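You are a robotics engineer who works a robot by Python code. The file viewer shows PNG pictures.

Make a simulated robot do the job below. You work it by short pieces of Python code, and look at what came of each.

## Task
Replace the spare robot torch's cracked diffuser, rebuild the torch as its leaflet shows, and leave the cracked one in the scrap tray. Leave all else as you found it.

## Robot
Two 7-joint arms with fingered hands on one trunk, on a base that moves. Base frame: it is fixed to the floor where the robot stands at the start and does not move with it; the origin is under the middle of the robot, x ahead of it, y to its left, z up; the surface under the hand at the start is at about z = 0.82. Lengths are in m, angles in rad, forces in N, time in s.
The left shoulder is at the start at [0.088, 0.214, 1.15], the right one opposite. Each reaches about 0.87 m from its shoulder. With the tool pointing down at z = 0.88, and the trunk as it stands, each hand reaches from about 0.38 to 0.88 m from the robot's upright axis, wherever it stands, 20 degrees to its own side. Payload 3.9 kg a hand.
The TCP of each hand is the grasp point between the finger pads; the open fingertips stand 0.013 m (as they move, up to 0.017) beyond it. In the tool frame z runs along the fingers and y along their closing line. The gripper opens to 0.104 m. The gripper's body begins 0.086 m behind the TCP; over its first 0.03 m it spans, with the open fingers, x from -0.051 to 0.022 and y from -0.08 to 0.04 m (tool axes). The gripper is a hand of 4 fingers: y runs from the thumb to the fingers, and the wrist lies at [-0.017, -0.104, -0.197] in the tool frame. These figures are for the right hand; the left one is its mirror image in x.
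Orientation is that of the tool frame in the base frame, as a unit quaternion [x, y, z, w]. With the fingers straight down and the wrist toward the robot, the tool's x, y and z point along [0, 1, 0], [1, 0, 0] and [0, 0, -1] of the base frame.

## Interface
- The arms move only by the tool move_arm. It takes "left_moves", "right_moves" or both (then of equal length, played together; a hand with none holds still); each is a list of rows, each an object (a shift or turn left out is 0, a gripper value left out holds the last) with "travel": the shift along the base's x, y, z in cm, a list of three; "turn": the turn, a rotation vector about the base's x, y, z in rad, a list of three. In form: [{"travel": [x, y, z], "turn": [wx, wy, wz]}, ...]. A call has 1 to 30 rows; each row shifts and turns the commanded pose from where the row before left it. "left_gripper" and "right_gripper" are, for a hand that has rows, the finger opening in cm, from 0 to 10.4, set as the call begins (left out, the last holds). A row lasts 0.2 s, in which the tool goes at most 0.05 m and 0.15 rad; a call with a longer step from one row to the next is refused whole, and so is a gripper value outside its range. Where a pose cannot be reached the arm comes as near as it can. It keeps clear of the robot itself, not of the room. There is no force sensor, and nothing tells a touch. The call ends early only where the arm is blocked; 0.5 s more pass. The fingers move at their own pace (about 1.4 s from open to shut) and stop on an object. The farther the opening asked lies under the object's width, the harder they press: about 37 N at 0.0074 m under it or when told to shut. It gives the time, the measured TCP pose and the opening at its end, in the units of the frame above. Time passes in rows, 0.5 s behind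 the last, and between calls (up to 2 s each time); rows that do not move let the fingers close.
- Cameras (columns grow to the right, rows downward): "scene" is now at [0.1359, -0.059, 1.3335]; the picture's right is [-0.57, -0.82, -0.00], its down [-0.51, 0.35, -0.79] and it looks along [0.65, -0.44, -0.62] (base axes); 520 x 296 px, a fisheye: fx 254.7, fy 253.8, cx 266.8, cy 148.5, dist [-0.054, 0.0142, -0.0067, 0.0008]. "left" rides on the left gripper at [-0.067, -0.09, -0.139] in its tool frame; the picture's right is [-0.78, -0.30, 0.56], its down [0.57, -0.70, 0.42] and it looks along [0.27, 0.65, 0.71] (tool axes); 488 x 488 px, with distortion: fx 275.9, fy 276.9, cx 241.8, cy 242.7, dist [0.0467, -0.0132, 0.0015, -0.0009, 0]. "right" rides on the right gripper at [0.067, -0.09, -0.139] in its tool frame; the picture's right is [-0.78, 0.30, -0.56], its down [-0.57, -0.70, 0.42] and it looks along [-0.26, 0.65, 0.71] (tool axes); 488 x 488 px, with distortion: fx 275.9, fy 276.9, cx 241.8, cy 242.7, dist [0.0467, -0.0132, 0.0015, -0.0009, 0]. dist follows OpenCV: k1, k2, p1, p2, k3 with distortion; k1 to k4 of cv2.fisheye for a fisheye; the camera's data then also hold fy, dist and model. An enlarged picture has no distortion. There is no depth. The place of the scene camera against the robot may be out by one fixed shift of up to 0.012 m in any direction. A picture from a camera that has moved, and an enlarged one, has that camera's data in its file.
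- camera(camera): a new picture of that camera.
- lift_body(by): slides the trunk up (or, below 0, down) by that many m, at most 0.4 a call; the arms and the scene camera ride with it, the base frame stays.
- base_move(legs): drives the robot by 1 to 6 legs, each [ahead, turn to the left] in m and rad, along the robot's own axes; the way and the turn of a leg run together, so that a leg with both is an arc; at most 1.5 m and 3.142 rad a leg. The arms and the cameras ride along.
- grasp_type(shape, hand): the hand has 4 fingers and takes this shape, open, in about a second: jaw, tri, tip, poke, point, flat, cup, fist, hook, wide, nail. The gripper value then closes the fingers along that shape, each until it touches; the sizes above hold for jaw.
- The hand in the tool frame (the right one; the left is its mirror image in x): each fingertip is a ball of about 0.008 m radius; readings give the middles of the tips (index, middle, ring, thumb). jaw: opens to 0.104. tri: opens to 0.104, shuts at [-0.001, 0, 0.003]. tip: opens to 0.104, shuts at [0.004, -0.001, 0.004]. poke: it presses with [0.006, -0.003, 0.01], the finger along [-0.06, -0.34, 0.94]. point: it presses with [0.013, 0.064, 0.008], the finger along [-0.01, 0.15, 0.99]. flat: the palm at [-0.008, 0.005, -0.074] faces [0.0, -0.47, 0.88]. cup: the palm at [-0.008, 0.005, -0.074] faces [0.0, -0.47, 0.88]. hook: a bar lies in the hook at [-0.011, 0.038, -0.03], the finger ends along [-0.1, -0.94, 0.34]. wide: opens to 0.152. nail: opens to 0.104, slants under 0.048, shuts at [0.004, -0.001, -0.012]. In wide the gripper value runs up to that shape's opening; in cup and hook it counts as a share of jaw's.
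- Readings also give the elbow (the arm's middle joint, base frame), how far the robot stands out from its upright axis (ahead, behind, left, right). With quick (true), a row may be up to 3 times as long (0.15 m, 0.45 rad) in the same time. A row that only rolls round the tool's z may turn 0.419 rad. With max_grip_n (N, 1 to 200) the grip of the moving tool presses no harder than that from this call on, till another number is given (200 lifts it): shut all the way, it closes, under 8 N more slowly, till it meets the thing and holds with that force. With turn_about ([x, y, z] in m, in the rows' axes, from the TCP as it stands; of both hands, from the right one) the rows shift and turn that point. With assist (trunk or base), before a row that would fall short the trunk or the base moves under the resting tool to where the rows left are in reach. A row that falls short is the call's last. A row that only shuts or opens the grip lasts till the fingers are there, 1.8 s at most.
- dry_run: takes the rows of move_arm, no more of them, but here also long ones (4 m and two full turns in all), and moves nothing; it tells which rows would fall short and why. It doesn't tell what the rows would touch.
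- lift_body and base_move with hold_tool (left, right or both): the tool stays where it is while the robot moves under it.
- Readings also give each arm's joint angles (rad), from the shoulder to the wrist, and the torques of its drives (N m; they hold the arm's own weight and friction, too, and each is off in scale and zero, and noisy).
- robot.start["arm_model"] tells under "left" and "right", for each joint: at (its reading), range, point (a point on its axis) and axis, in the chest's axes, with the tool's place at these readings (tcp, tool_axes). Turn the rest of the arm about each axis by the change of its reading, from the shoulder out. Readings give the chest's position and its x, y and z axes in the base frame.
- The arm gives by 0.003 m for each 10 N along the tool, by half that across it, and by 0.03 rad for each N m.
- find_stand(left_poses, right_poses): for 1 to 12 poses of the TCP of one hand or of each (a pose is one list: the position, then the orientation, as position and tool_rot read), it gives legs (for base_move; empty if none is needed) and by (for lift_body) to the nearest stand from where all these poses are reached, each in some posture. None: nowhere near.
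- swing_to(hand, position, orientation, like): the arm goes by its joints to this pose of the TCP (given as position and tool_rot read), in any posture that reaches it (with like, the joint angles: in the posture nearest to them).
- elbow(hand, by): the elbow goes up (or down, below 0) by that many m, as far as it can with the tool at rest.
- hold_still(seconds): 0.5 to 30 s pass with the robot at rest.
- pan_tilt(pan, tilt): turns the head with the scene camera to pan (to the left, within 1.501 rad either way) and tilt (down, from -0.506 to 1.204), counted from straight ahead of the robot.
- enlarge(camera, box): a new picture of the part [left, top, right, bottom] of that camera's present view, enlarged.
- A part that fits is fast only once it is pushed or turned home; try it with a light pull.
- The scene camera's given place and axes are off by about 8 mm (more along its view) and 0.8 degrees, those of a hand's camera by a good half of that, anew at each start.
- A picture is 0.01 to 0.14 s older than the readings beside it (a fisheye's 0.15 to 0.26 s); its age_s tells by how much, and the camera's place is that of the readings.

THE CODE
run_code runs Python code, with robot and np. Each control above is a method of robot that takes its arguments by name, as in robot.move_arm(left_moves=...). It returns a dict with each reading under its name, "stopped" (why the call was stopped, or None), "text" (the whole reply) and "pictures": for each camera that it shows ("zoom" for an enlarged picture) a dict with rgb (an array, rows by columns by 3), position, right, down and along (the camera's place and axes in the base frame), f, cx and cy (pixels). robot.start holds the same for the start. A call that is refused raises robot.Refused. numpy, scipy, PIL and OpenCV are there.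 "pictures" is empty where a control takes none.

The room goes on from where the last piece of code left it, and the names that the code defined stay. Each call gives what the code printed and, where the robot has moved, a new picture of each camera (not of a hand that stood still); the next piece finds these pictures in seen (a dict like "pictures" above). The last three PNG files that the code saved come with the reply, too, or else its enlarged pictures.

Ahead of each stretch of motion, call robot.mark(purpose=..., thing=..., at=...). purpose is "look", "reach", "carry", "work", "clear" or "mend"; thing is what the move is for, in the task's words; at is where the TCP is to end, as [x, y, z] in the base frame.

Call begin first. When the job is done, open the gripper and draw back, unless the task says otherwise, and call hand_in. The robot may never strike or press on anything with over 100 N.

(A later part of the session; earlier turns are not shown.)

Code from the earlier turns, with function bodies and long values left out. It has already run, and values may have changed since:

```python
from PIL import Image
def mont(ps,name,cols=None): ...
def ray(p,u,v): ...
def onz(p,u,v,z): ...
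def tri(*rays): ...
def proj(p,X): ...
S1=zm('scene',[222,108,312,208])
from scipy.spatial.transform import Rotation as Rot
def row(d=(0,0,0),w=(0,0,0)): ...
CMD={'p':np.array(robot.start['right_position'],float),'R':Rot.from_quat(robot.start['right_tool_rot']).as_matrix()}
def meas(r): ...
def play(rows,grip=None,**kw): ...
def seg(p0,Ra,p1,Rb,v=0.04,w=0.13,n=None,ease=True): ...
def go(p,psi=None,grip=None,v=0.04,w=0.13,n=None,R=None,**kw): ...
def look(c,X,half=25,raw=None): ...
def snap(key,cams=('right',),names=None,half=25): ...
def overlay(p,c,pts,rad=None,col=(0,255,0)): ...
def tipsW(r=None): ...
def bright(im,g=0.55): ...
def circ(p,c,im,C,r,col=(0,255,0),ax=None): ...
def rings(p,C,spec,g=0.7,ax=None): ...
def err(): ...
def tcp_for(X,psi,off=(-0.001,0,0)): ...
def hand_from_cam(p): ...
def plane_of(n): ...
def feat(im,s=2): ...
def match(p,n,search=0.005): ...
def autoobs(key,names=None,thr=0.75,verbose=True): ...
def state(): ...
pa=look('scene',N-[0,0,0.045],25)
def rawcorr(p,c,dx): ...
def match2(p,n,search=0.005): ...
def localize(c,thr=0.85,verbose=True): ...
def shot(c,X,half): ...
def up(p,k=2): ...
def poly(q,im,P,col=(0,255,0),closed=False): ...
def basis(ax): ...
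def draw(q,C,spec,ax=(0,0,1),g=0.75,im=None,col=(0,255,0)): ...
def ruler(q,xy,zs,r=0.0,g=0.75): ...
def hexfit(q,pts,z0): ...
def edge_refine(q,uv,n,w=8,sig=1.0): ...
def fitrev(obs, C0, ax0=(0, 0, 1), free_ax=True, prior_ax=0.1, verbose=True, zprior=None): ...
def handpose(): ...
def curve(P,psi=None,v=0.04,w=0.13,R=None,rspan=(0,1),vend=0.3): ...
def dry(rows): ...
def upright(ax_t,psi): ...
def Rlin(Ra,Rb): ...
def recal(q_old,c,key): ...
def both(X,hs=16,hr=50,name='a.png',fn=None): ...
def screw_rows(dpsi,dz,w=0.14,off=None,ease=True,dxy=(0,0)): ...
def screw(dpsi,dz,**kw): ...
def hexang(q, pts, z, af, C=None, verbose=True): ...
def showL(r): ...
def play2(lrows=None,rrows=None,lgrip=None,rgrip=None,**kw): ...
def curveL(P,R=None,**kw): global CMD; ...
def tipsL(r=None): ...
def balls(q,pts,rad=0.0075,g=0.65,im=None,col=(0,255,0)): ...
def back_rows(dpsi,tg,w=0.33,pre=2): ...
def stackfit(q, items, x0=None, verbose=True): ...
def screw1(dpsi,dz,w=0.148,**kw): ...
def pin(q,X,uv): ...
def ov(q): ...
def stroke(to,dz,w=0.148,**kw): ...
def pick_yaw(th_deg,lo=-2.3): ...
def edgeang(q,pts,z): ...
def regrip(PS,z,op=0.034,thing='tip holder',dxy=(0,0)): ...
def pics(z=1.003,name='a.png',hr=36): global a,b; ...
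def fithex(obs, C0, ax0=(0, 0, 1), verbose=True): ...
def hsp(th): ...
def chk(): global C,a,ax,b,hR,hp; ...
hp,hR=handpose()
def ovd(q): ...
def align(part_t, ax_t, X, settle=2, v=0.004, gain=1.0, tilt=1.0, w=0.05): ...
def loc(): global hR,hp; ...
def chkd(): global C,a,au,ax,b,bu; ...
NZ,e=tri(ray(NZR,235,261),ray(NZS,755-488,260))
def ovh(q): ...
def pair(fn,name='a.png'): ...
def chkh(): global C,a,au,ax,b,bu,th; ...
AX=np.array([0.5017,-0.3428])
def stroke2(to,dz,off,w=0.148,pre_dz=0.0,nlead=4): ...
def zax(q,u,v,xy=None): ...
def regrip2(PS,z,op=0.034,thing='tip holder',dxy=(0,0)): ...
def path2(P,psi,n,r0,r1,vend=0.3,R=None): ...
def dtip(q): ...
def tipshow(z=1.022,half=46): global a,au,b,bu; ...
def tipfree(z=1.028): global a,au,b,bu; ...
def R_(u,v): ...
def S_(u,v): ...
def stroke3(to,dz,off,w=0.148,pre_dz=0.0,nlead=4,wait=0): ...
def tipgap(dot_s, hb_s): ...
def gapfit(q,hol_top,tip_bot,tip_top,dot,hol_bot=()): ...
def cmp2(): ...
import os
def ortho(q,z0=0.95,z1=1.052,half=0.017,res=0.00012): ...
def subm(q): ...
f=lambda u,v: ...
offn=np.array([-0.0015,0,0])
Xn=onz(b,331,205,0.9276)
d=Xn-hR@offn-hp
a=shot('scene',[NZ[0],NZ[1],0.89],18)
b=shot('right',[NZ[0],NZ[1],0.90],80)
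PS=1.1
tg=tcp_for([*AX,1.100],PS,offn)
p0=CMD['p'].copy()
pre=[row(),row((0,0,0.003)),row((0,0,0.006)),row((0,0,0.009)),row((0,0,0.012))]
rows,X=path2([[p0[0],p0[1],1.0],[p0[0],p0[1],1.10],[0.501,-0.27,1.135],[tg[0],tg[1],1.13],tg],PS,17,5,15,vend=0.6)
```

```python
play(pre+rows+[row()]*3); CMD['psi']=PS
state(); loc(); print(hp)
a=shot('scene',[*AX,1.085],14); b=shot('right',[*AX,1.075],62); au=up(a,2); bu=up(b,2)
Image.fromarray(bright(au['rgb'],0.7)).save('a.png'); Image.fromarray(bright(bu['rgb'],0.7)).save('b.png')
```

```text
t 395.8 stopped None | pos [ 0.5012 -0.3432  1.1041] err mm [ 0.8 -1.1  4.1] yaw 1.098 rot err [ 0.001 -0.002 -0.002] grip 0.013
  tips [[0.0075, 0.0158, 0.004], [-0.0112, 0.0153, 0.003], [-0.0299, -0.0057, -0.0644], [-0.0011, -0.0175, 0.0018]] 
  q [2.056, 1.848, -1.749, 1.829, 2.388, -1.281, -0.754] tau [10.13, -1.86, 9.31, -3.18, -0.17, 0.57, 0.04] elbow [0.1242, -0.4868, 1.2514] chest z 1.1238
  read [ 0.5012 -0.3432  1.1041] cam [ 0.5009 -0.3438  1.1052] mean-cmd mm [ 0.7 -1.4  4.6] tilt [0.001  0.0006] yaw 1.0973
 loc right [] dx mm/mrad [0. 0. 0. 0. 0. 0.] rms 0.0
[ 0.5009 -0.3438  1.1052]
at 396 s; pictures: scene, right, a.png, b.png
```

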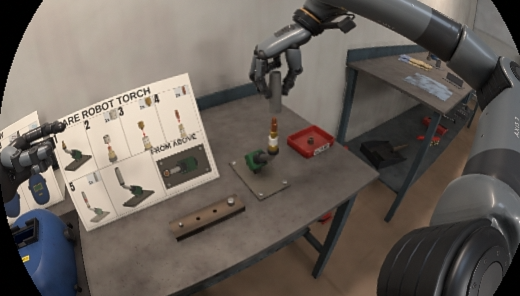

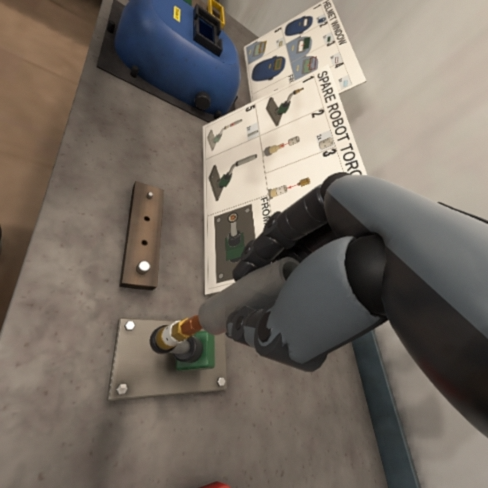

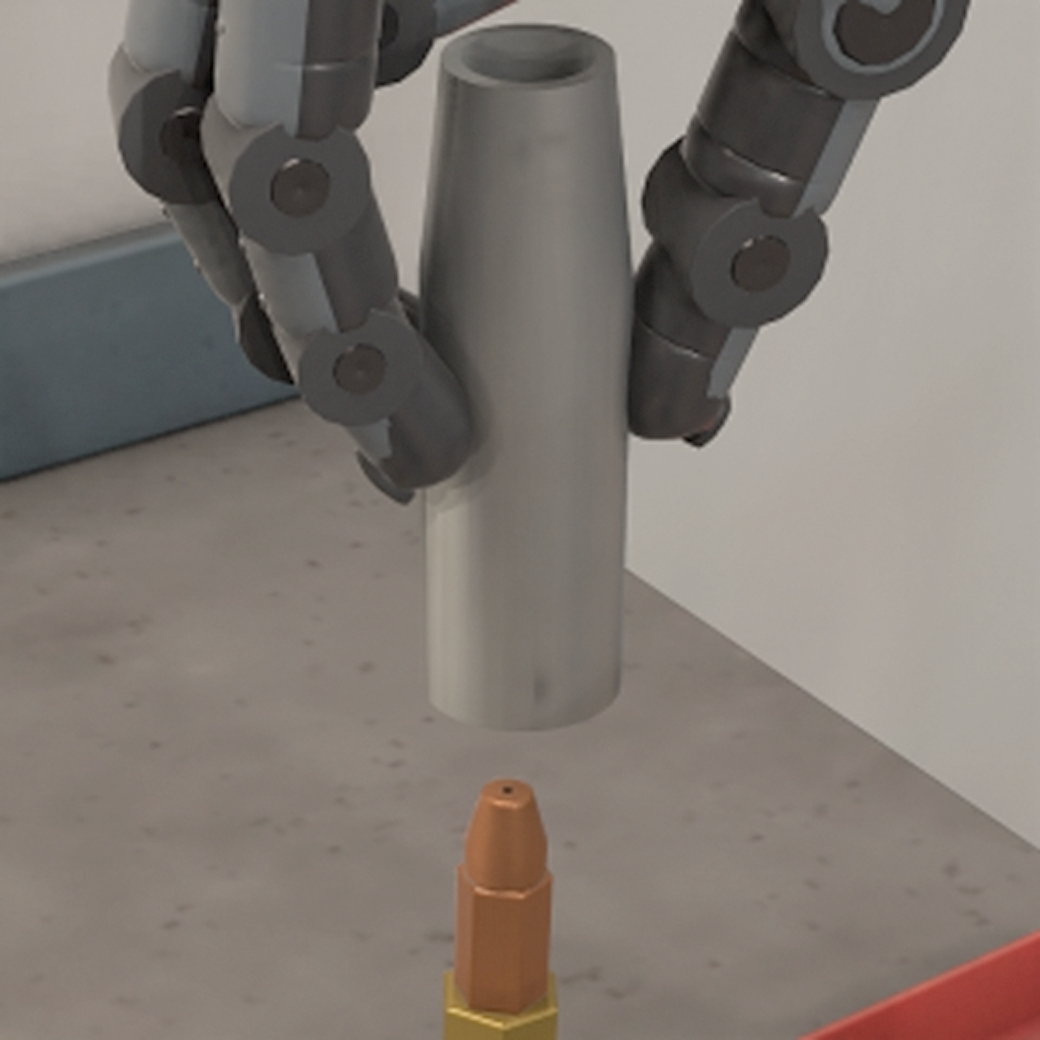

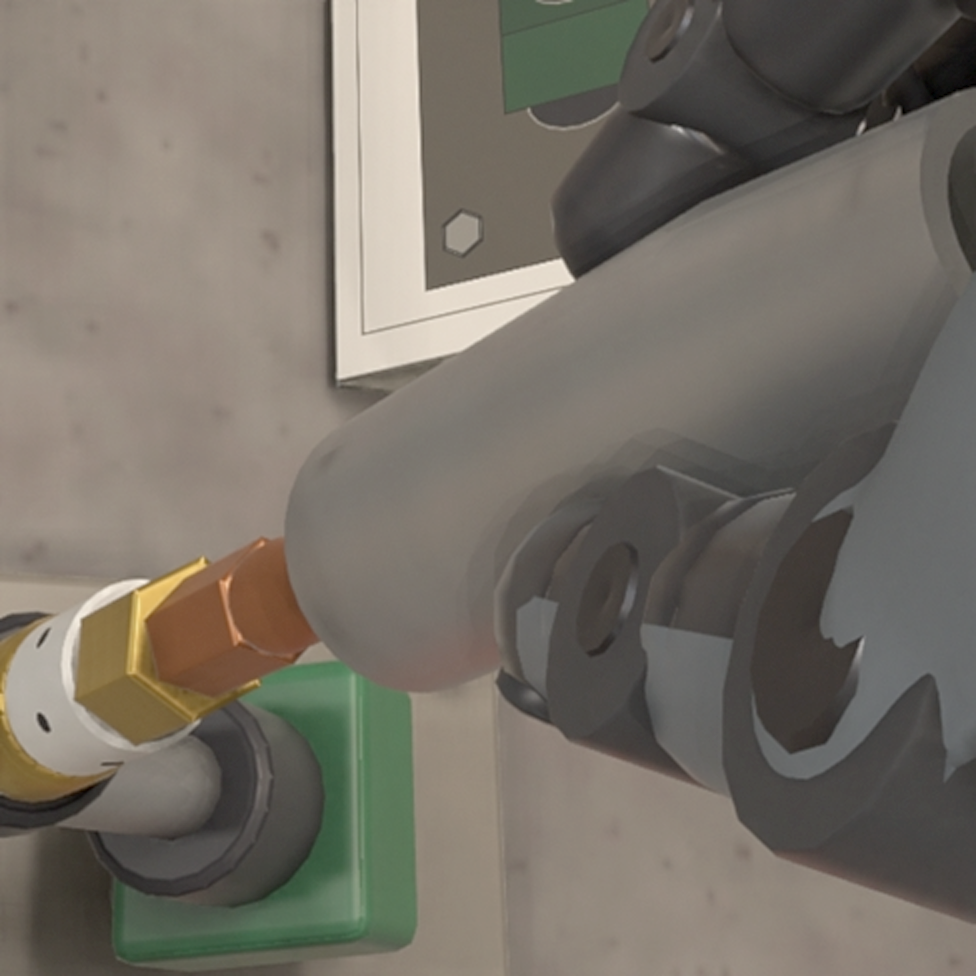

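```python
TT=np.array([0.5017,-0.3428,1.0445])
ap=pin(au,TT,(508,790))
cors=[np.r_[AX,1.0107]+0.0158/np.sqrt(3)*np.array([np.cos(t),np.sin(t),0]) for t in np.radians(26.8)+np.arange(6)*np.pi/3]
e=[min([np.array(uv)-proj(bu,c_) for c_ in cors],key=np.linalg.norm) for uv in [(204,558),(135,592),(128,668),(194,720),(258,684)]]; print(np.round(e,1))
bp=dict(bu); m=np.mean(e,0); print(m)
obs=[(ap,u,v,'rim',0,0.0132) for u,v in [(525,730),(440,713),(610,707)]]+[(ap,u,v,'side',0,0.0132) for u,v in [(427,650),(622,650),(425,520),(627,520)]]+[(ap,u,v,'rim',0.0865,0.0106) for u,v in [(440,56),(616,60),(528,24),(528,90)]]
obs+=[(bp,u,v,'rim',0,0.0132) for u,v in [(285,530),(300,475),(310,625),(400,690)]]+[(bp,u,v,'side',0,0.0132) for u,v in [(380,402),(500,331),(560,292),(470,680)]]+[(bp,u,v,'rim',0.0865,0.0106) for u,v in [(921,170),(945,262),(928,115)]]
C,ax=fitrev(obs,np.r_[AX,1.06])
spec=[(0,0.0132),(0.03,0.0132),(0.0595,0.0132),(0.0865,0.0106)]
Image.fromarray(np.hstack([draw(ap,C,spec,ax)[0:976,330:730],draw(bp,C,spec,ax)[:,150:]])).save('a.png')
print('tool',hR.T@(C-hp),hR.T@ax)
```

```text
pin shift px [2.4 2.5] mm [0.33 0.34]
[[ 2.2  7.2]
 [ 1.4  8.4]
 [ 0.8  0.3]
 [ 2.4  3.5]
 [-1.1  4. ]]
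[1.16   4.6636]
 fit C [ 0.5015 -0.345   1.0603] axis [0.0084 0.0292 0.9995] sd [0.08 0.06 0.1  1.27 1.42] res [-6.1  1.7 -3.2 -0.5 -2.6 -0.3 -0.6  0.4 -0.4 -0.  -2.5  1.3  0.   1.3
  0.4  1.9 -1.9 -1.2  0.2 -0.7  1.   1.8]
tool [-0.0011 -0.0007  0.0448] [ 0.006   0.0294 -0.9995]
at 396 s; pictures: a.png
```

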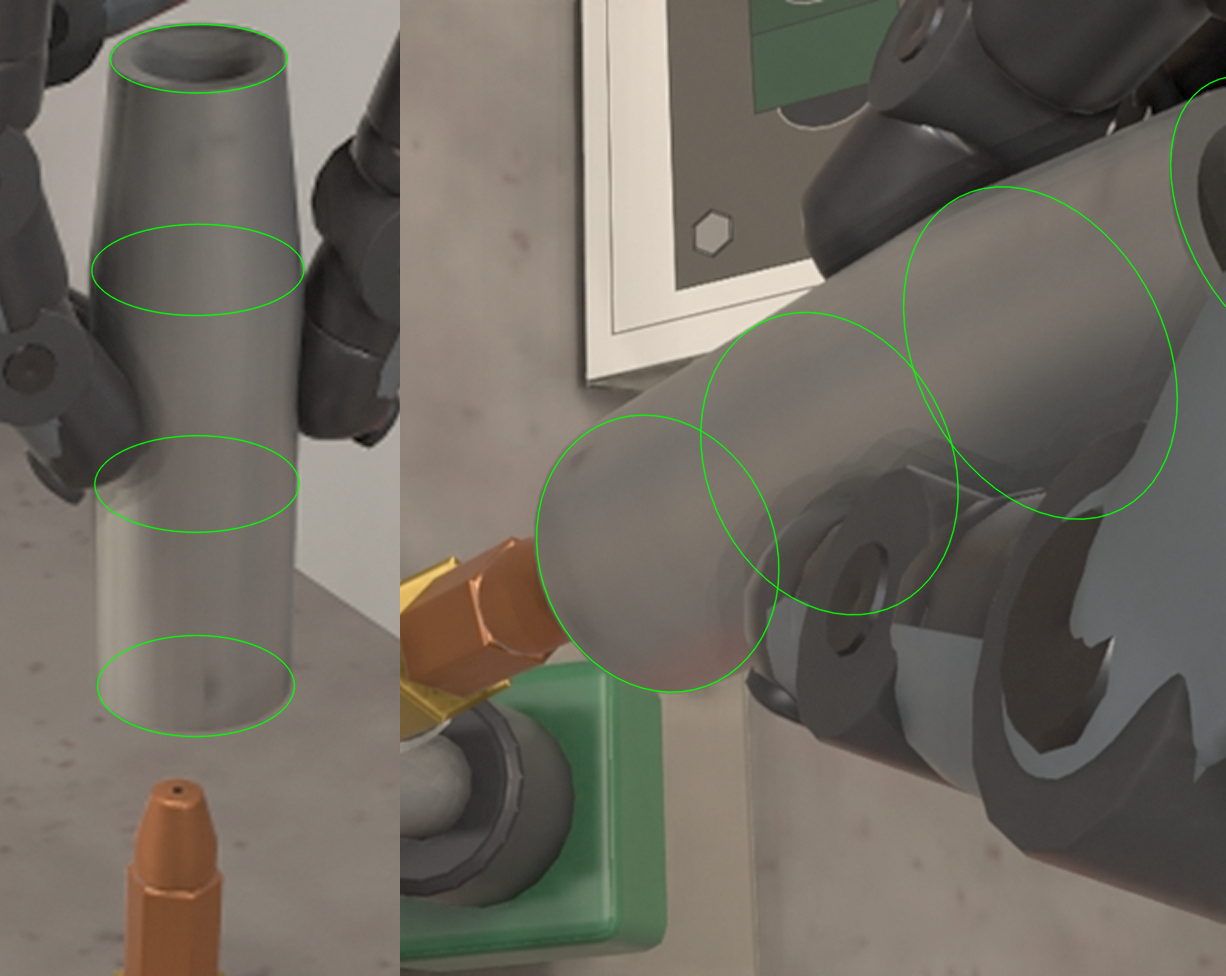

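```python
N_t=hR.T@(C-hp); nax_t=hR.T@ax
w_=np.cross(ax,[0,0,1.]); dR=Rot.from_rotvec(w_).as_matrix()
pn=np.r_[AX,1.016]-dR@hR@N_t; d=pn-hp; print(d,w_)
n=7; s=np.diff(0.3*np.linspace(0,1,n+1)+0.7*(3*np.linspace(0,1,n+1)**2-2*np.linspace(0,1,n+1)**3))
lat=np.array([0.4,0.4,0.2,0,0,0,0])
rows=[row((d[0]*l,d[1]*l,d[2]*k),w_*l) for k,l in zip(s,lat)]
play(rows+[row()]*2)
def nozshow(zs=1.03,hs=14,hb=62):
    global a,b,au,bu
    state(); loc(); Cn=hp+hR@N_t; an=hR@nax_t; print(hp,'bottom',Cn,'axis',an)
    a=shot('scene',[*AX,zs],hs); b=shot('right',[*AX,Cn[2]+0.004],hb); au=up(a,2); bu=up(b,2)
    sp=[(0,0.0132),(0.0865,0.0106)]
    Image.fromarray(np.hstack([draw(au,Cn,sp,an)[32:1008,330:730],draw(bu,Cn,sp,an)[:,100:]])).save('a.png')
nozshow()
```

```text
[-0.0002  0.0009 -0.0443] [ 0.0292 -0.0084  0.    ]
t 397.7 stopped None | pos [ 0.4992 -0.3409  1.0592] err mm [-1.   0.4  3.5] yaw 1.096 rot err [-0.002  0.    -0.004] grip 0.013
  tips [[0.0075, 0.0158, 0.004], [-0.0112, 0.0134, 0.0044], [-0.0299, -0.0057, -0.0644], [-0.0011, -0.0175, 0.0018]] 
  q [1.974, 1.876, -1.778, 1.89, 2.393, -1.169, -0.817] tau [10.68, -1.2, 9.74, -3.68, -0.04, 0.52, 0.0] elbow [0.117, -0.4903, 1.2425] chest z 1.1238
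  read [ 0.4992 -0.3409  1.0592] cam [ 0.4995 -0.3411  1.0579] mean-cmd mm [-0.8  0.3  2.9] tilt [0.0088 0.0262] yaw 1.0967
 loc right [] dx mm/mrad [0. 0. 0. 0. 0. 0.] rms 0.0
[ 0.4995 -0.3411  1.0579] bottom [ 0.5006 -0.341   1.0131] axis [-0.0011  0.0033  1.    ]
at 398 s; pictures: scene, right, a.png
```

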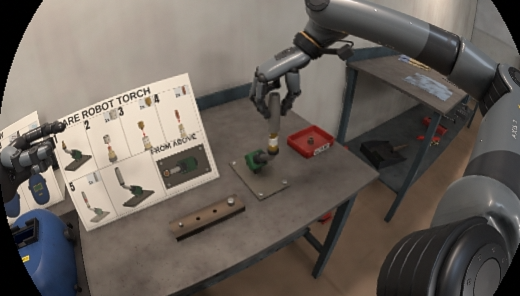

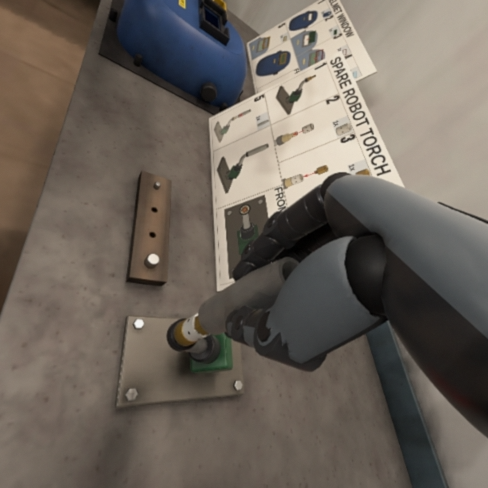

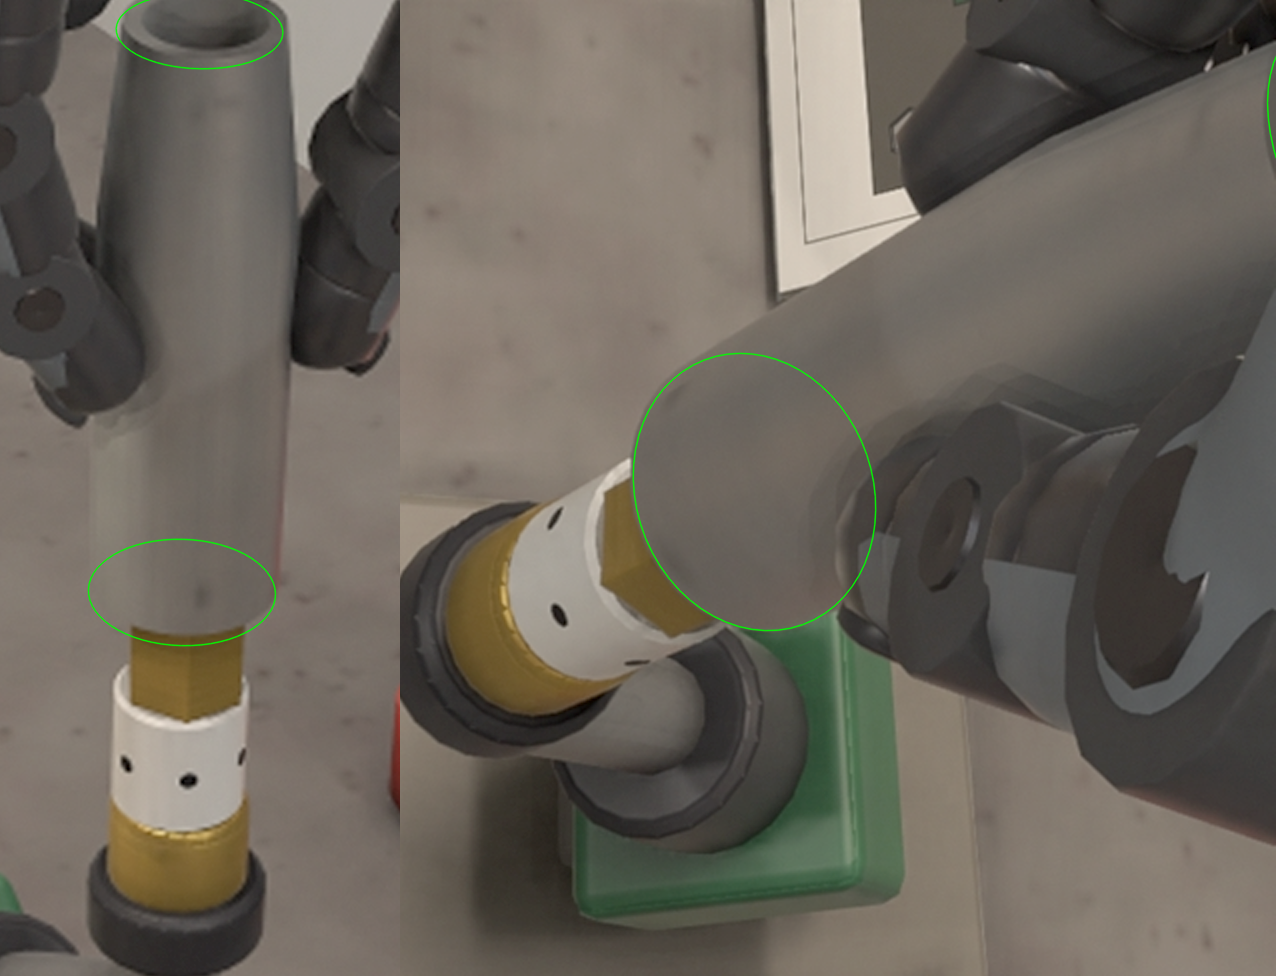

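```python
def pinhol(q,pts,z=0.9949):
    cors=[np.r_[AX,z]+0.0158/np.sqrt(3)*np.array([np.cos(t),np.sin(t),0]) for t in np.radians(26.8)+np.arange(6)*np.pi/3]
    e=[min([np.array(uv)-proj(q,c_) for c_ in cors],key=np.linalg.norm) for uv in pts]; print(np.round(e,1))
    q=dict(q); m=np.mean(e,0); q['cx']+=m[0]; q['cy']+=m[1]; return q
bp=pinhol(bu,[(304,492),(301,582),(371,637)])
ap=pinhol(au,[(189+330,721+32),(131+330,700+32),(240+330,703+32)])
Cn=hp+hR@N_t; an=hR@nax_t
obs=[(ap,u+330,v+32,'side',0,0.0132) for u,v in [(92,560),(280,560),(91,450),(288,450)]]+[(ap,u+330,v+32,'rim',0,0.0132) for u,v in [(186,635)]]+[(ap,u+330,v+32,'rim',0.0865,0.0106) for u,v in [(121,20),(288,25),(205,60)]]
for t in np.linspace(0,2*np.pi,12,endpoint=False):
    e1,e2,_=basis(an); obs.append((bp,*proj(bu,Cn+0.0132*(np.cos(t)*e1+np.sin(t)*e2)),'rim',0,0.0132))
for t in np.linspace(0,2*np.pi,6,endpoint=False):
    obs.append((bp,*proj(bu,Cn+0.0865*an+0.0106*(np.cos(t)*e1+np.sin(t)*e2)),'rim',0.0865,0.0106))
C,ax=fitrev(obs,Cn)
print('off mm',(C[:2]-AX)*1000)
```

```text
[[-6.1 -5.8]
 [-5.7 -8.3]
 [-6.5 -7.7]]
[[ 3.1 -4.3]
 [ 1.4 -6.5]
 [ 0.4 -3.3]]
 fit C [ 0.5011 -0.3418  1.0134] axis [-0.0049  0.0046  1.    ] sd [0.06 0.04 0.07 0.83 0.7 ] res [ 0.4 -0.3  3.   1.9 -0.8 -0.3  0.7 -0.2 -0.3 -0.3 -0.4 -0.4 -0.3 -0.2
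 -0.2 -0.2 -0.3 -0.3 -0.3 -0.3 -0.6 -0.4 -0.4 -0.5 -0.5 -0.7]
off mm [-0.639   1.0243]
at 398 s; pictures: none, as the robot has not moved
```

```python
dz=0.999-C[2]
rows=[row((0.0005,-0.0008,dz*0.1),(0.003,0.003,0)),row((0,0,dz*0.25)),row((0,0,dz*0.3)),row((0,0,dz*0.25)),row((0,0,dz*0.1)),row(),row()]
play(rows)
nozshow(zs=1.02)
```

```text
t 399.2 stopped None | pos [ 0.4999 -0.3427  1.0462] err mm [-0.8 -0.6  4.9] yaw 1.098 rot err [ 0.001  0.006 -0.002] grip 0.013
  tips [[0.0075, 0.0158, 0.004], [-0.0112, 0.0134, 0.0044], [-0.0299, -0.0057, -0.0644], [-0.0011, -0.0175, 0.0018]] 
  q [1.951, 1.871, -1.789, 1.888, 2.4, -1.148, -0.838] tau [10.53, -1.07, 9.03, -3.87, -0.13, 0.41, -0.05] elbow [0.1199, -0.489, 1.2429] chest z 1.1238
  read [ 0.4999 -0.3427  1.0462] cam [ 0.5004 -0.3438  1.0461] mean-cmd mm [-0.5 -1.2  4.9] tilt [-0.0005  0.0316] yaw 1.0976
 loc right [] dx mm/mrad [0. 0. 0. 0. 0. 0.] rms 0.0
[ 0.5004 -0.3438  1.0461] bottom [ 0.5011 -0.3436  1.0013] axis [ 0.0088 -0.0013  0.9999]
at 399 s; pictures: scene, right, a.png
```

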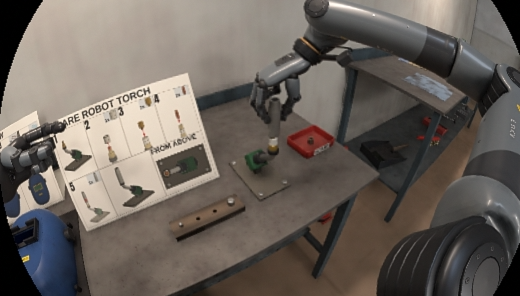

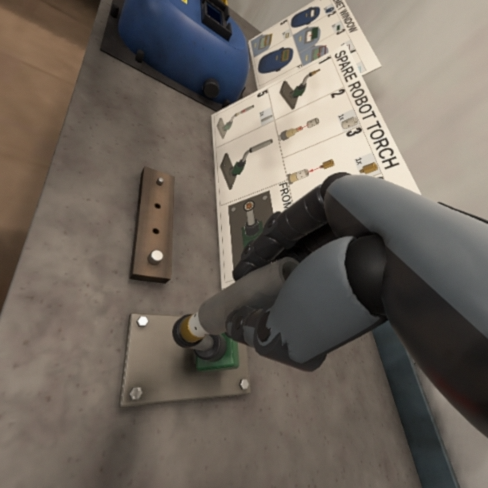

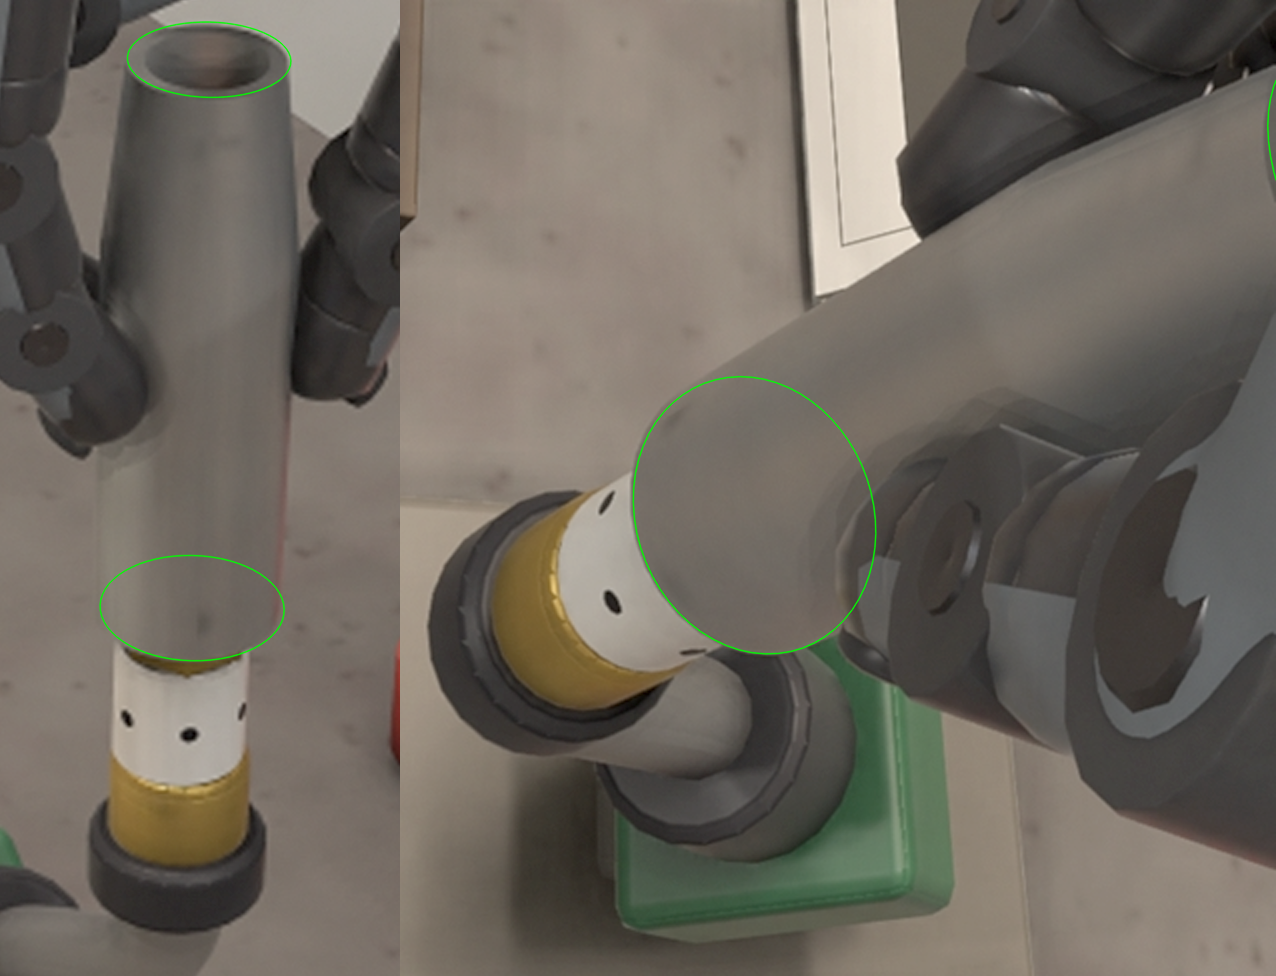

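```python
def oncyl(q,u,v,r):
    o,d=ray(q,u,v); oo=o[:2]-AX; A=d[:2]@d[:2]; B=oo@d[:2]; Cc=oo@oo-r*r; t=(-B-np.sqrt(max(B*B-A*Cc,0)))/A; return o+d*t
HOLES=[oncyl(bp,u-300,v,0.0099) for u,v in [(555,518),(559,614),(637,662)]]; print(HOLES)
SH=oncyl(ap,188+330,780+32,0.0099); print(SH)
def pinpts(q,Xs,uvs):
    e=[np.array(uv)-proj(q,X_) for X_,uv in zip(Xs,uvs)]; print(np.round(e,1)); m=np.mean(e,0); q=dict(q); q['cx']+=m[0]; q['cy']+=m[1]; return q
def nozfit(ap,bp,sobs):
    Cn=hp+hR@N_t; an=hR@nax_t; e1,e2,_=basis(an); obs=list(sobs)
    for t in np.linspace(0,2*np.pi,12,endpoint=False): obs.append((bp,*proj(bu,Cn+0.0132*(np.cos(t)*e1+np.sin(t)*e2)),'rim',0,0.0132))
    for t in np.linspace(0,2*np.pi,6,endpoint=False): obs.append((bp,*proj(bu,Cn+0.0865*an+0.0106*(np.cos(t)*e1+np.sin(t)*e2)),'rim',0.0865,0.0106))
    C,ax=fitrev(obs,Cn); print('off mm',(C[:2]-AX)*1000); return C,ax
bp2=pinpts(bu,HOLES,[(306,503),(312,601),(392,651)]); ap2=pinpts(au,[SH],[(189+330,735+32)])
so=[(ap2,u+330,v+32,'side',0,0.0132) for u,v in [(97,580),(283,580),(97,480),(289,480)]]+[(ap2,u+330,v+32,'rim',0,0.0132) for u,v in [(188,657)]]+[(ap2,u+330,v+32,'rim',0.0865,0.0106) for u,v in [(127,58),(290,60),(208,96),(208,23)]]
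C,ax=nozfit(ap2,bp2,so)
```

```text
[array([ 0.4928, -0.3385,  0.9863]), array([ 0.4933, -0.348 ,  0.986 ]), array([ 0.5015, -0.3527,  0.9868])]
[ 0.4933 -0.3376  0.9849]
[[-2.9  8.3]
 [-2.2  8.1]
 [-2.8  8.4]]
[[ 2.7 -4. ]]
 fit C [ 0.5013 -0.3428  1.0014] axis [ 0.0079 -0.0039  1.    ] sd [0.06 0.04 0.08 0.85 0.71] res [ 0.5  0.3  2.   1.2  0.8 -0.7  1.2  3.7 -5.9  0.2  0.3  0.3  0.3  0.2
  0.2  0.3  0.4  0.5  0.5  0.4  0.3  0.8  0.7  0.2 -0.4 -0.3  0.5]
off mm [-0.3978 -0.0134]
at 399 s; pictures: none, as the robot has not moved
```

```python
dz=0.9795-C[2]
k=np.array([0.08,0.14,0.19,0.2,0.19,0.13,0.07])
rows=[row((0.0002*(i==0),0,dz*x),(0,-0.002*(i==0),0)) for i,x in enumerate(k)]+[row(),row()]
play(rows)
nozshow(zs=1.01)
```

```text
t 401.5 stopped None | pos [ 0.5027 -0.3435  1.0249] err mm [ 1.8 -1.4  5.6] yaw 1.098 rot err [ 0.003 -0.001 -0.002] grip 0.013
  tips [[0.0075, 0.0158, 0.004], [-0.0112, 0.0134, 0.0044], [-0.0299, -0.0057, -0.0644], [0.0004, -0.0179, 0.0023]] 
  q [1.909, 1.871, -1.803, 1.908, 2.395, -1.093, -0.869] tau [10.38, -0.81, 8.63, -3.24, -0.18, 0.42, 0.08] elbow [0.1199, -0.4923, 1.2373] chest z 1.1238
  read [ 0.5027 -0.3435  1.0249] cam [ 0.5015 -0.3436  1.0242] mean-cmd mm [ 1.2 -1.5  5.2] tilt [0.0069 0.0336] yaw 1.0971
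 loc right [] dx mm/mrad [0. 0. 0. 0. 0. 0.] rms 0.0
[ 0.5015 -0.3436  1.0242] bottom [ 0.5024 -0.3432  0.9794] axis [ 0.0027 -0.0033  0.9999]
at 401 s; pictures: scene, right, a.png
```

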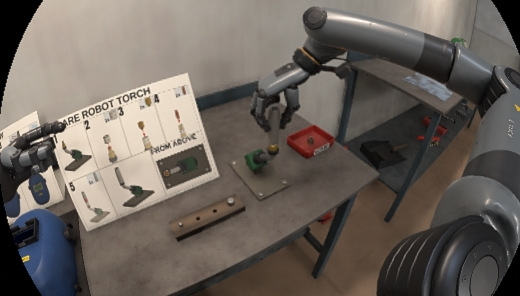

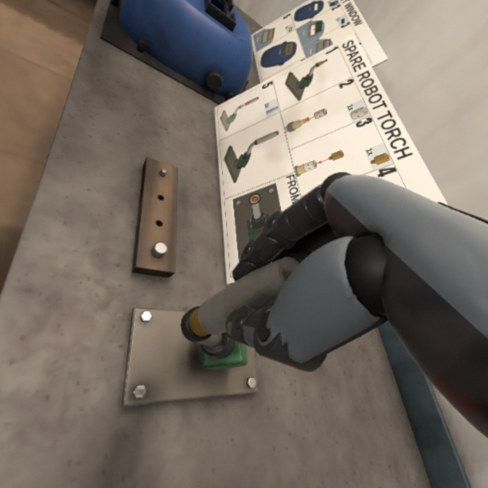

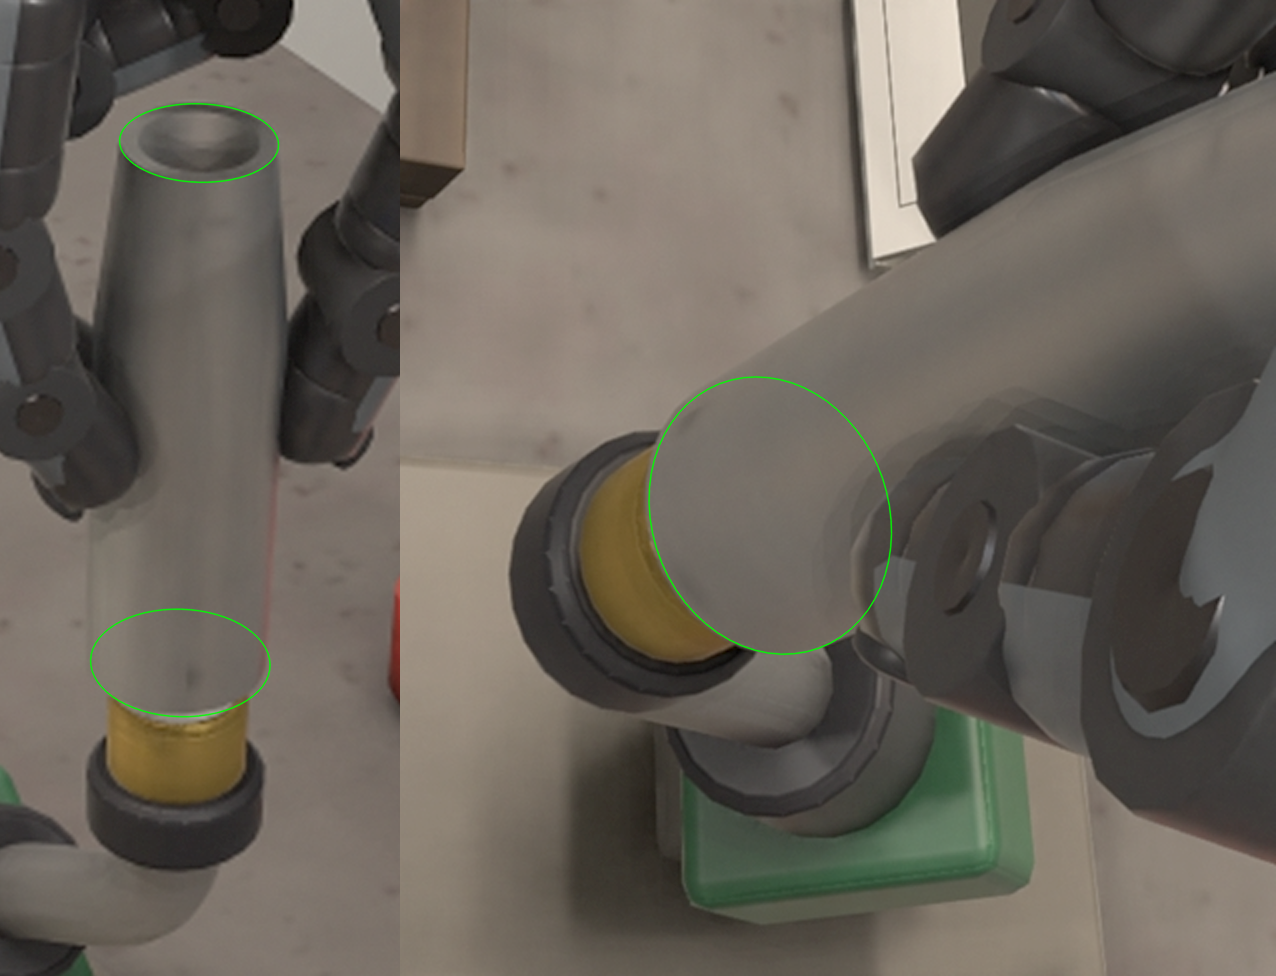

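```python
robot.mark(purpose='work',thing='nozzle',at=[float(CMD['p'][0]),float(CMD['p'][1]),1.006])
k=np.array([0.08,0.13,0.15,0.15,0.15,0.14,0.12,0.08])
play([row((0,0,-0.018*x)) for x in k]+[row()])
nozshow(zs=1.0)
```

```text
t 403.3 stopped None | pos [ 0.5007 -0.3424  1.0101] err mm [-0.2 -0.3  8.8] yaw 1.098 rot err [ 0.001 -0.007 -0.002] grip 0.0136
  tips [[0.0075, 0.0158, 0.004], [-0.0112, 0.0141, 0.003], [-0.0299, -0.0057, -0.0644], [0.0016, -0.0182, 0.0033]] 
  q [1.883, 1.873, -1.812, 1.922, 2.389, -1.058, -0.887] tau [7.48, -1.02, 5.91, -2.14, -0.03, -0.1, -0.01] elbow [0.117, -0.4906, 1.2361] chest z 1.1236
  read [ 0.5007 -0.3424  1.0101] cam [ 0.5003 -0.3421  1.0104] mean-cmd mm [-0.4 -0.2  8.9] tilt [0.0129 0.0325] yaw 1.0972
 loc right [] dx mm/mrad [0. 0. 0. 0. 0. 0.] rms 0.0
[ 0.5003 -0.3421  1.0104] bottom [ 0.5015 -0.3418  0.9656] axis [-0.0034 -0.0025  0.9999]
at 403 s; pictures: scene, right, a.png
```

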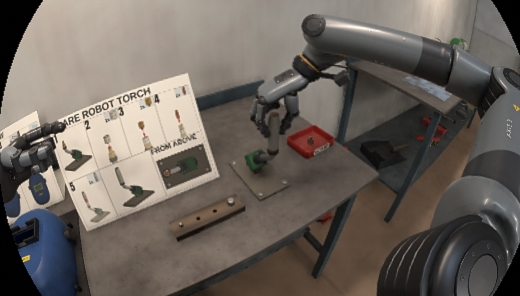

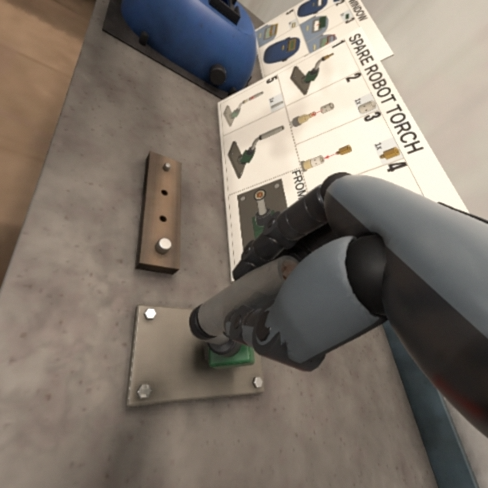

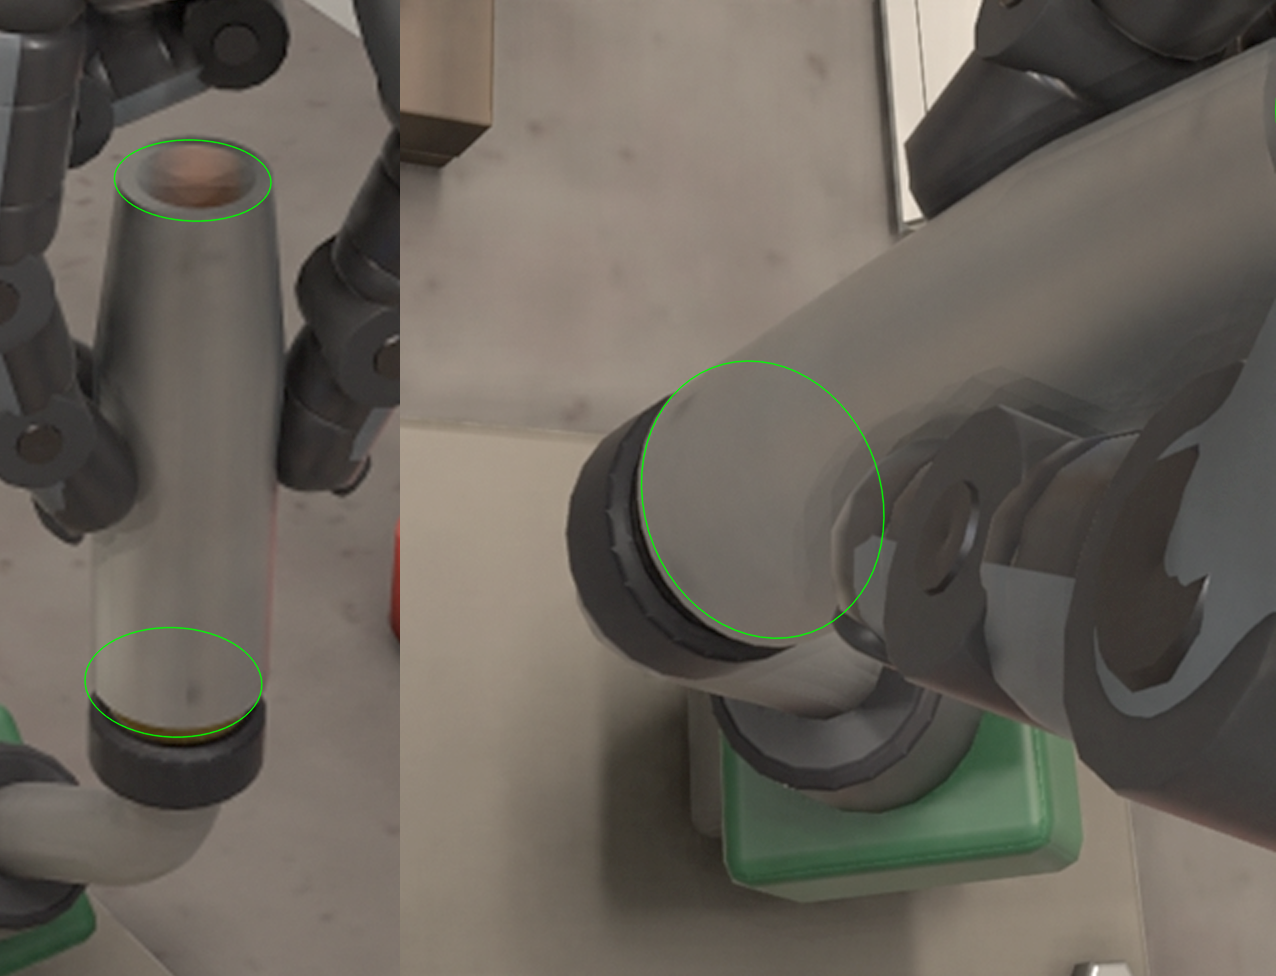

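```python
screw(-0.16,-0.008,off=offn,w=0.03)
nozshow(zs=1.0)
```

```text
t 405.0 stopped None | pos [ 0.5015 -0.3417  1.0061] err mm [ 0.5  0.2 12.8] yaw 0.938 rot err [ 0.004 -0.005 -0.002] grip 0.0139
  tips [[0.0085, 0.0144, 0.0045], [-0.0112, 0.0141, 0.003], [-0.0299, -0.0057, -0.0644], [-0.002, -0.0173, 0.002]] 
  q [1.868, 1.925, -1.808, 2.011, 2.283, -0.956, -0.695] tau [4.58, -1.75, 4.79, -2.2, -0.29, 0.19, 0.03] elbow [0.1063, -0.4964, 1.2331] chest z 1.1235
  read [ 0.5015 -0.3417  1.0061] cam [ 0.5013 -0.343   1.006 ] mean-cmd mm [ 0.4 -0.5 12.7] tilt [0.0177 0.0335] yaw 0.9367
 loc right [] dx mm/mrad [0. 0. 0. 0. 0. 0.] rms 0.0
[ 0.5013 -0.343   1.006 ] bottom [ 0.5026 -0.3428  0.9611] axis [-0.0053 -0.0055  1.    ]
at 405 s; pictures: scene, right, a.png
```

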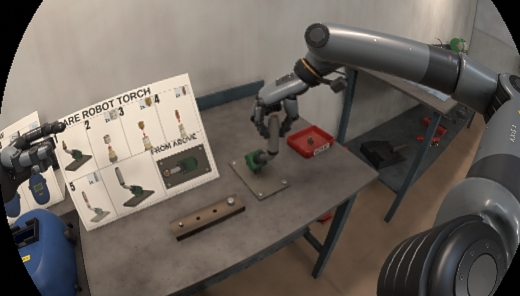

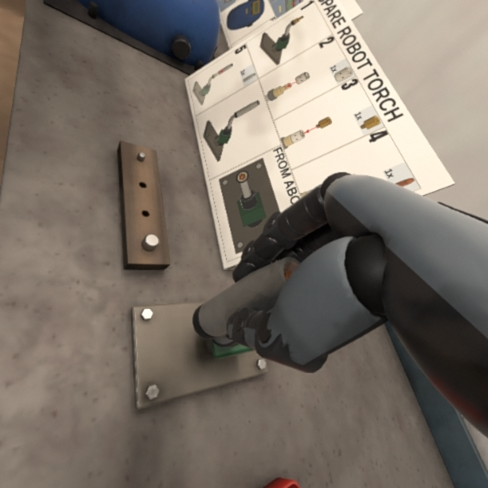

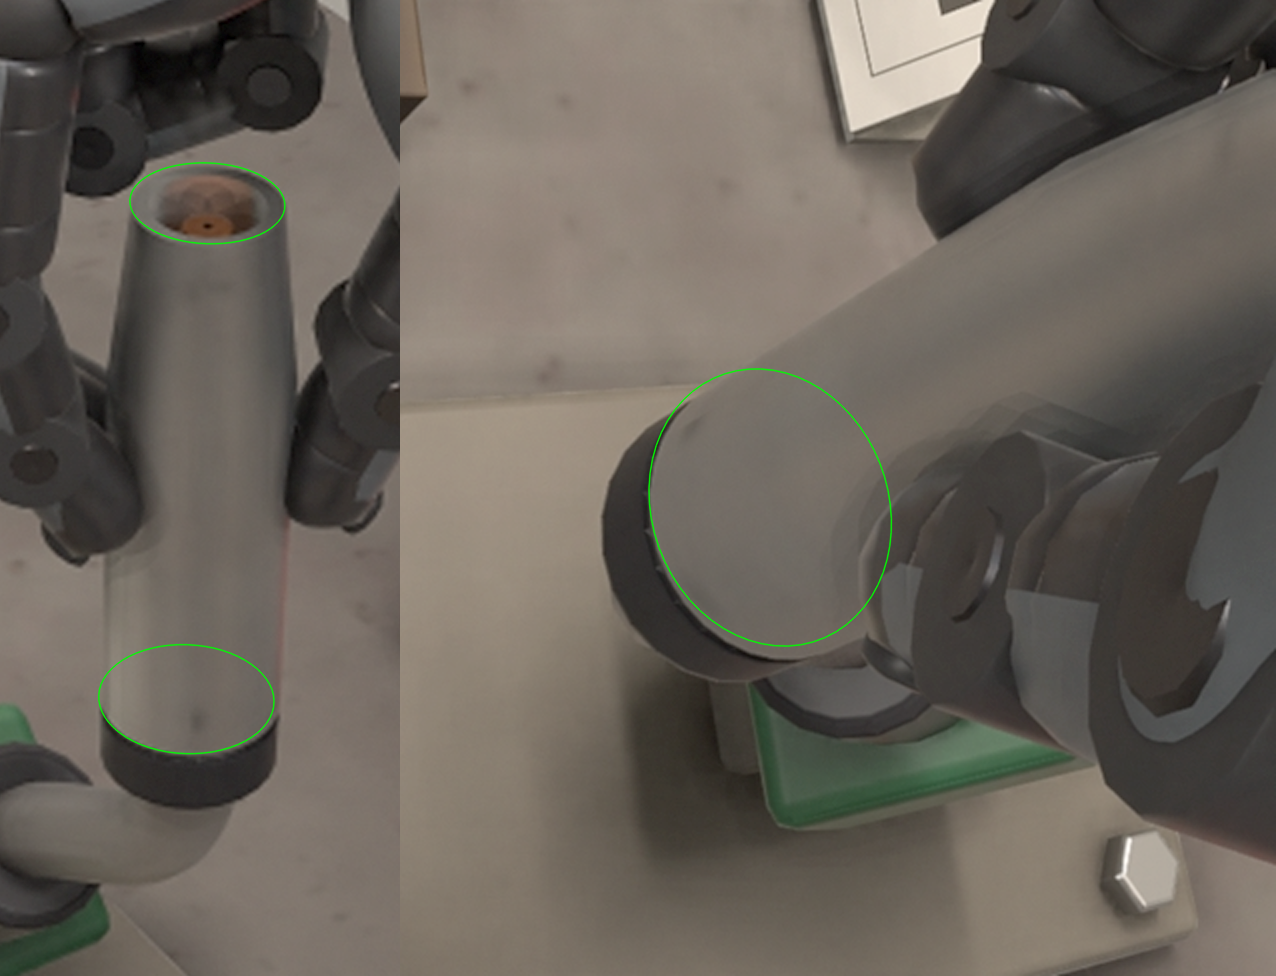

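```python
for k,v in list(globals().items()):
    if isinstance(v,dict) and 'rgb' in v and 'position' in v:
        try:
            uv=proj(v,np.r_[AX,1.0]); print(k,np.round(v['position'],3),round(v['f']),np.round(uv),np.asarray(v['rgb']).shape)
        except Exception as e: print(k,'x')
print(os.listdir('pics')[:40],len(os.listdir('pics')))
```

```text
a [ 0.134 -0.07   1.324] 1940 [263. 261.] (520, 520, 3)
S1 [ 0.136 -0.059  1.334] 1283 [320. 156.] (520, 520, 3)
R1 [ 0.277 -0.418  1.304] 971 [228. 173.] (488, 488, 3)
S2 [ 0.136 -0.059  1.334] 1265 [ 640. -161.] (520, 520, 3)
R2 [ 0.277 -0.418  1.304] 1721 [696. 209.] (488, 488, 3)
L2 [ 0.467 -0.138  1.345] 1262 [1402. -399.] (488, 488, 3)
S3 [ 0.136 -0.059  1.334] 1932 [ -8. 228.] (520, 520, 3)
R3 [ 0.277 -0.418  1.304] 1500 [-313. -241.] (488, 488, 3)
SL [ 0.136 -0.059  1.334] 1523 [846.  87.] (520, 520, 3)
RL [ 0.277 -0.418  1.304] 1104 [444. 522.] (488, 488, 3)
LL [ 0.467 -0.138  1.345] 1067 [1344.  127.] (488, 488, 3)
LB [ 0.467 -0.138  1.345] 3446 [2963.  300.] (488, 488, 3)
c [0.433 0.209 1.254] 3397 [1579.  -42.] (488, 488, 3)
v [ 0.136 -0.071  1.324] 1940 [613. -80.] (520, 520, 3)
b [ 0.389 -0.38   1.142] 1090 [348. 190.] (488, 488, 3)
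q [ 0.135 -0.072  1.324] 3880 [508. 680.] (1040, 1040, 3)
pa [ 0.136 -0.059  1.33 ] 1940 [298. 299.] (520, 520, 3)
pb [ 0.405 -0.404  1.254] 1697 [235. 251.] (488, 488, 3)
ps [ 0.277 -0.418  1.304] 276 [113. 185.] (488, 488, 3)
SA [ 0.137 -0.072  1.319] 1940 [248. 341.] (520, 520, 3)
SB [ 0.137 -0.072  1.319] 1940 [256. 209.] (520, 520, 3)
RA [ 0.402 -0.404  1.254] 1995 [250. 257.] (488, 488, 3)
RAu [ 0.402 -0.404  1.254] 3990 [501. 515.] (976, 976, 3)
NA [ 0.137 -0.072  1.316] 1940 [ 597. -244.] (520, 520, 3)
NB [ 0.393 -0.178  1.033] 1352 [2088.  800.] (488, 488, 3)
q7 [ 0.568 -0.25   1.213] 1690 [179. 271.] (488, 488, 3)
raw5 [ 0.405 -0.404  1.254] 276 [175. 334.] (488, 488, 3)
q5 [ 0.402 -0.404  1.254] 3990 [498. 516.] (976, 976, 3)
q7u [ 0.568 -0.25   1.213] 3380 [358. 542.] (976, 976, 3)
bu [ 0.389 -0.38   1.142] 2180 [697. 380.] (976, 976, 3)
c0 [ 0.467 -0.19   1.08 ] 1498 [157. 278.] (488, 488, 3)
c2 [ 0.467 -0.191  1.08 ] 1690 [ 19. 332.] (488, 488, 3)
au [ 0.134 -0.07   1.324] 3880 [527. 522.] (1040, 1040, 3)
cu [ 0.466 -0.192  1.081] 2709 [ -6. 677.] (976, 976, 3)
nz [ 0.392 -0.377  1.124] 3076 [1154. 1280.] (488, 488, 3)
HA [ 0.136 -0.071  1.321] 1940 [ 726. -349.] (520, 520, 3)
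HB_ [ 0.384 -0.187  0.994] 1605 [7113. 5517.] (488, 488, 3)
hb [ 0.384 -0.187  0.994] 3210 [14226. 11034.] (976, 976, 3)
TA [ 0.136 -0.071  1.329] 1940 [-46. 226.] (520, 520, 3)
TB [ 0.479 -0.581  0.995] 524 [  -95. -1349.] (488, 488, 3)
ns [ 0.136 -0.071  1.324] 1940 [613. -80.] (520, 520, 3)
hz [ 0.392 -0.377  1.124] 3087 [1489. 1260.] (488, 488, 3)
NZR [ 0.392 -0.377  1.124] 3076 [1154. 1280.] (488, 488, 3)
NZS [ 0.136 -0.071  1.324] 1940 [613. -80.] (520, 520, 3)
HZ [ 0.392 -0.377  1.124] 3087 [1489. 1260.] (488, 488, 3)
HOLA [ 0.137 -0.07   1.325] 1940 [259. 266.] (520, 520, 3)
HOLB [ 0.562 -0.247  1.148] 1871 [224. 258.] (488, 488, 3)
A_ [ 0.136 -0.071  1.325] 3880 [515. 729.] (1040, 1040, 3)
ap [ 0.137 -0.071  1.323] 3880 [516. 686.] (1040, 1040, 3)
bp [ 0.395 -0.394  1.194] 2180 [397. 532.] (976, 976, 3)
bp2 [ 0.398 -0.397  1.183] 2180 [454. 515.] (976, 976, 3)
ap2 [ 0.137 -0.071  1.323] 3880 [517. 641.] (1040, 1040, 3)
['1779_zoom.png', '669_zoom.json', '1725_zoom.png', '1844_zoom.png', '1694_scene.json', '011_zoom.png', '1630_right.json', '1131_zoom.json', '1658_left.png', '1919_left.json', '753_left.json', '1369_zoom.json', '106_zoom.png', '2050_zoom.png', '1147_zoom.png', '001_scene.png', '1429_zoom.json', '1434_right.png', '458_zoom.json', '786_zoom.png', '1669_zoom.json', '298_zoom.json', '1658_scene.png', '2120_left.json', '909_right.json', '1493_right.json', '482_zoom.json', '1739_right.json', '1942_right.png', '2303_zoom.png', '944_zoom.png', '1323_scene.json', '693_zoom.png', '558_scene.png', '090_right.png', '1207_zoom.json', '149_right.json', '252_zoom.png', '573_right.png', '2017_zoom.png'] 4910
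at 405 s; pictures: none, as the robot has not moved
```

```python
nowq=shot('scene',[*AX,1.0],12)
oo=[bright(ortho(q,z0=0.935,z1=1.06,half=0.02),0.6) for q in (S1,pa,nowq)]
im=np.hstack(oo).copy()
for y in range(0,im.shape[0],50): im[y,::4]=(0,255,0)
Image.fromarray(im).save('a.png')
```

```text
at 405 s; pictures: a.png
```

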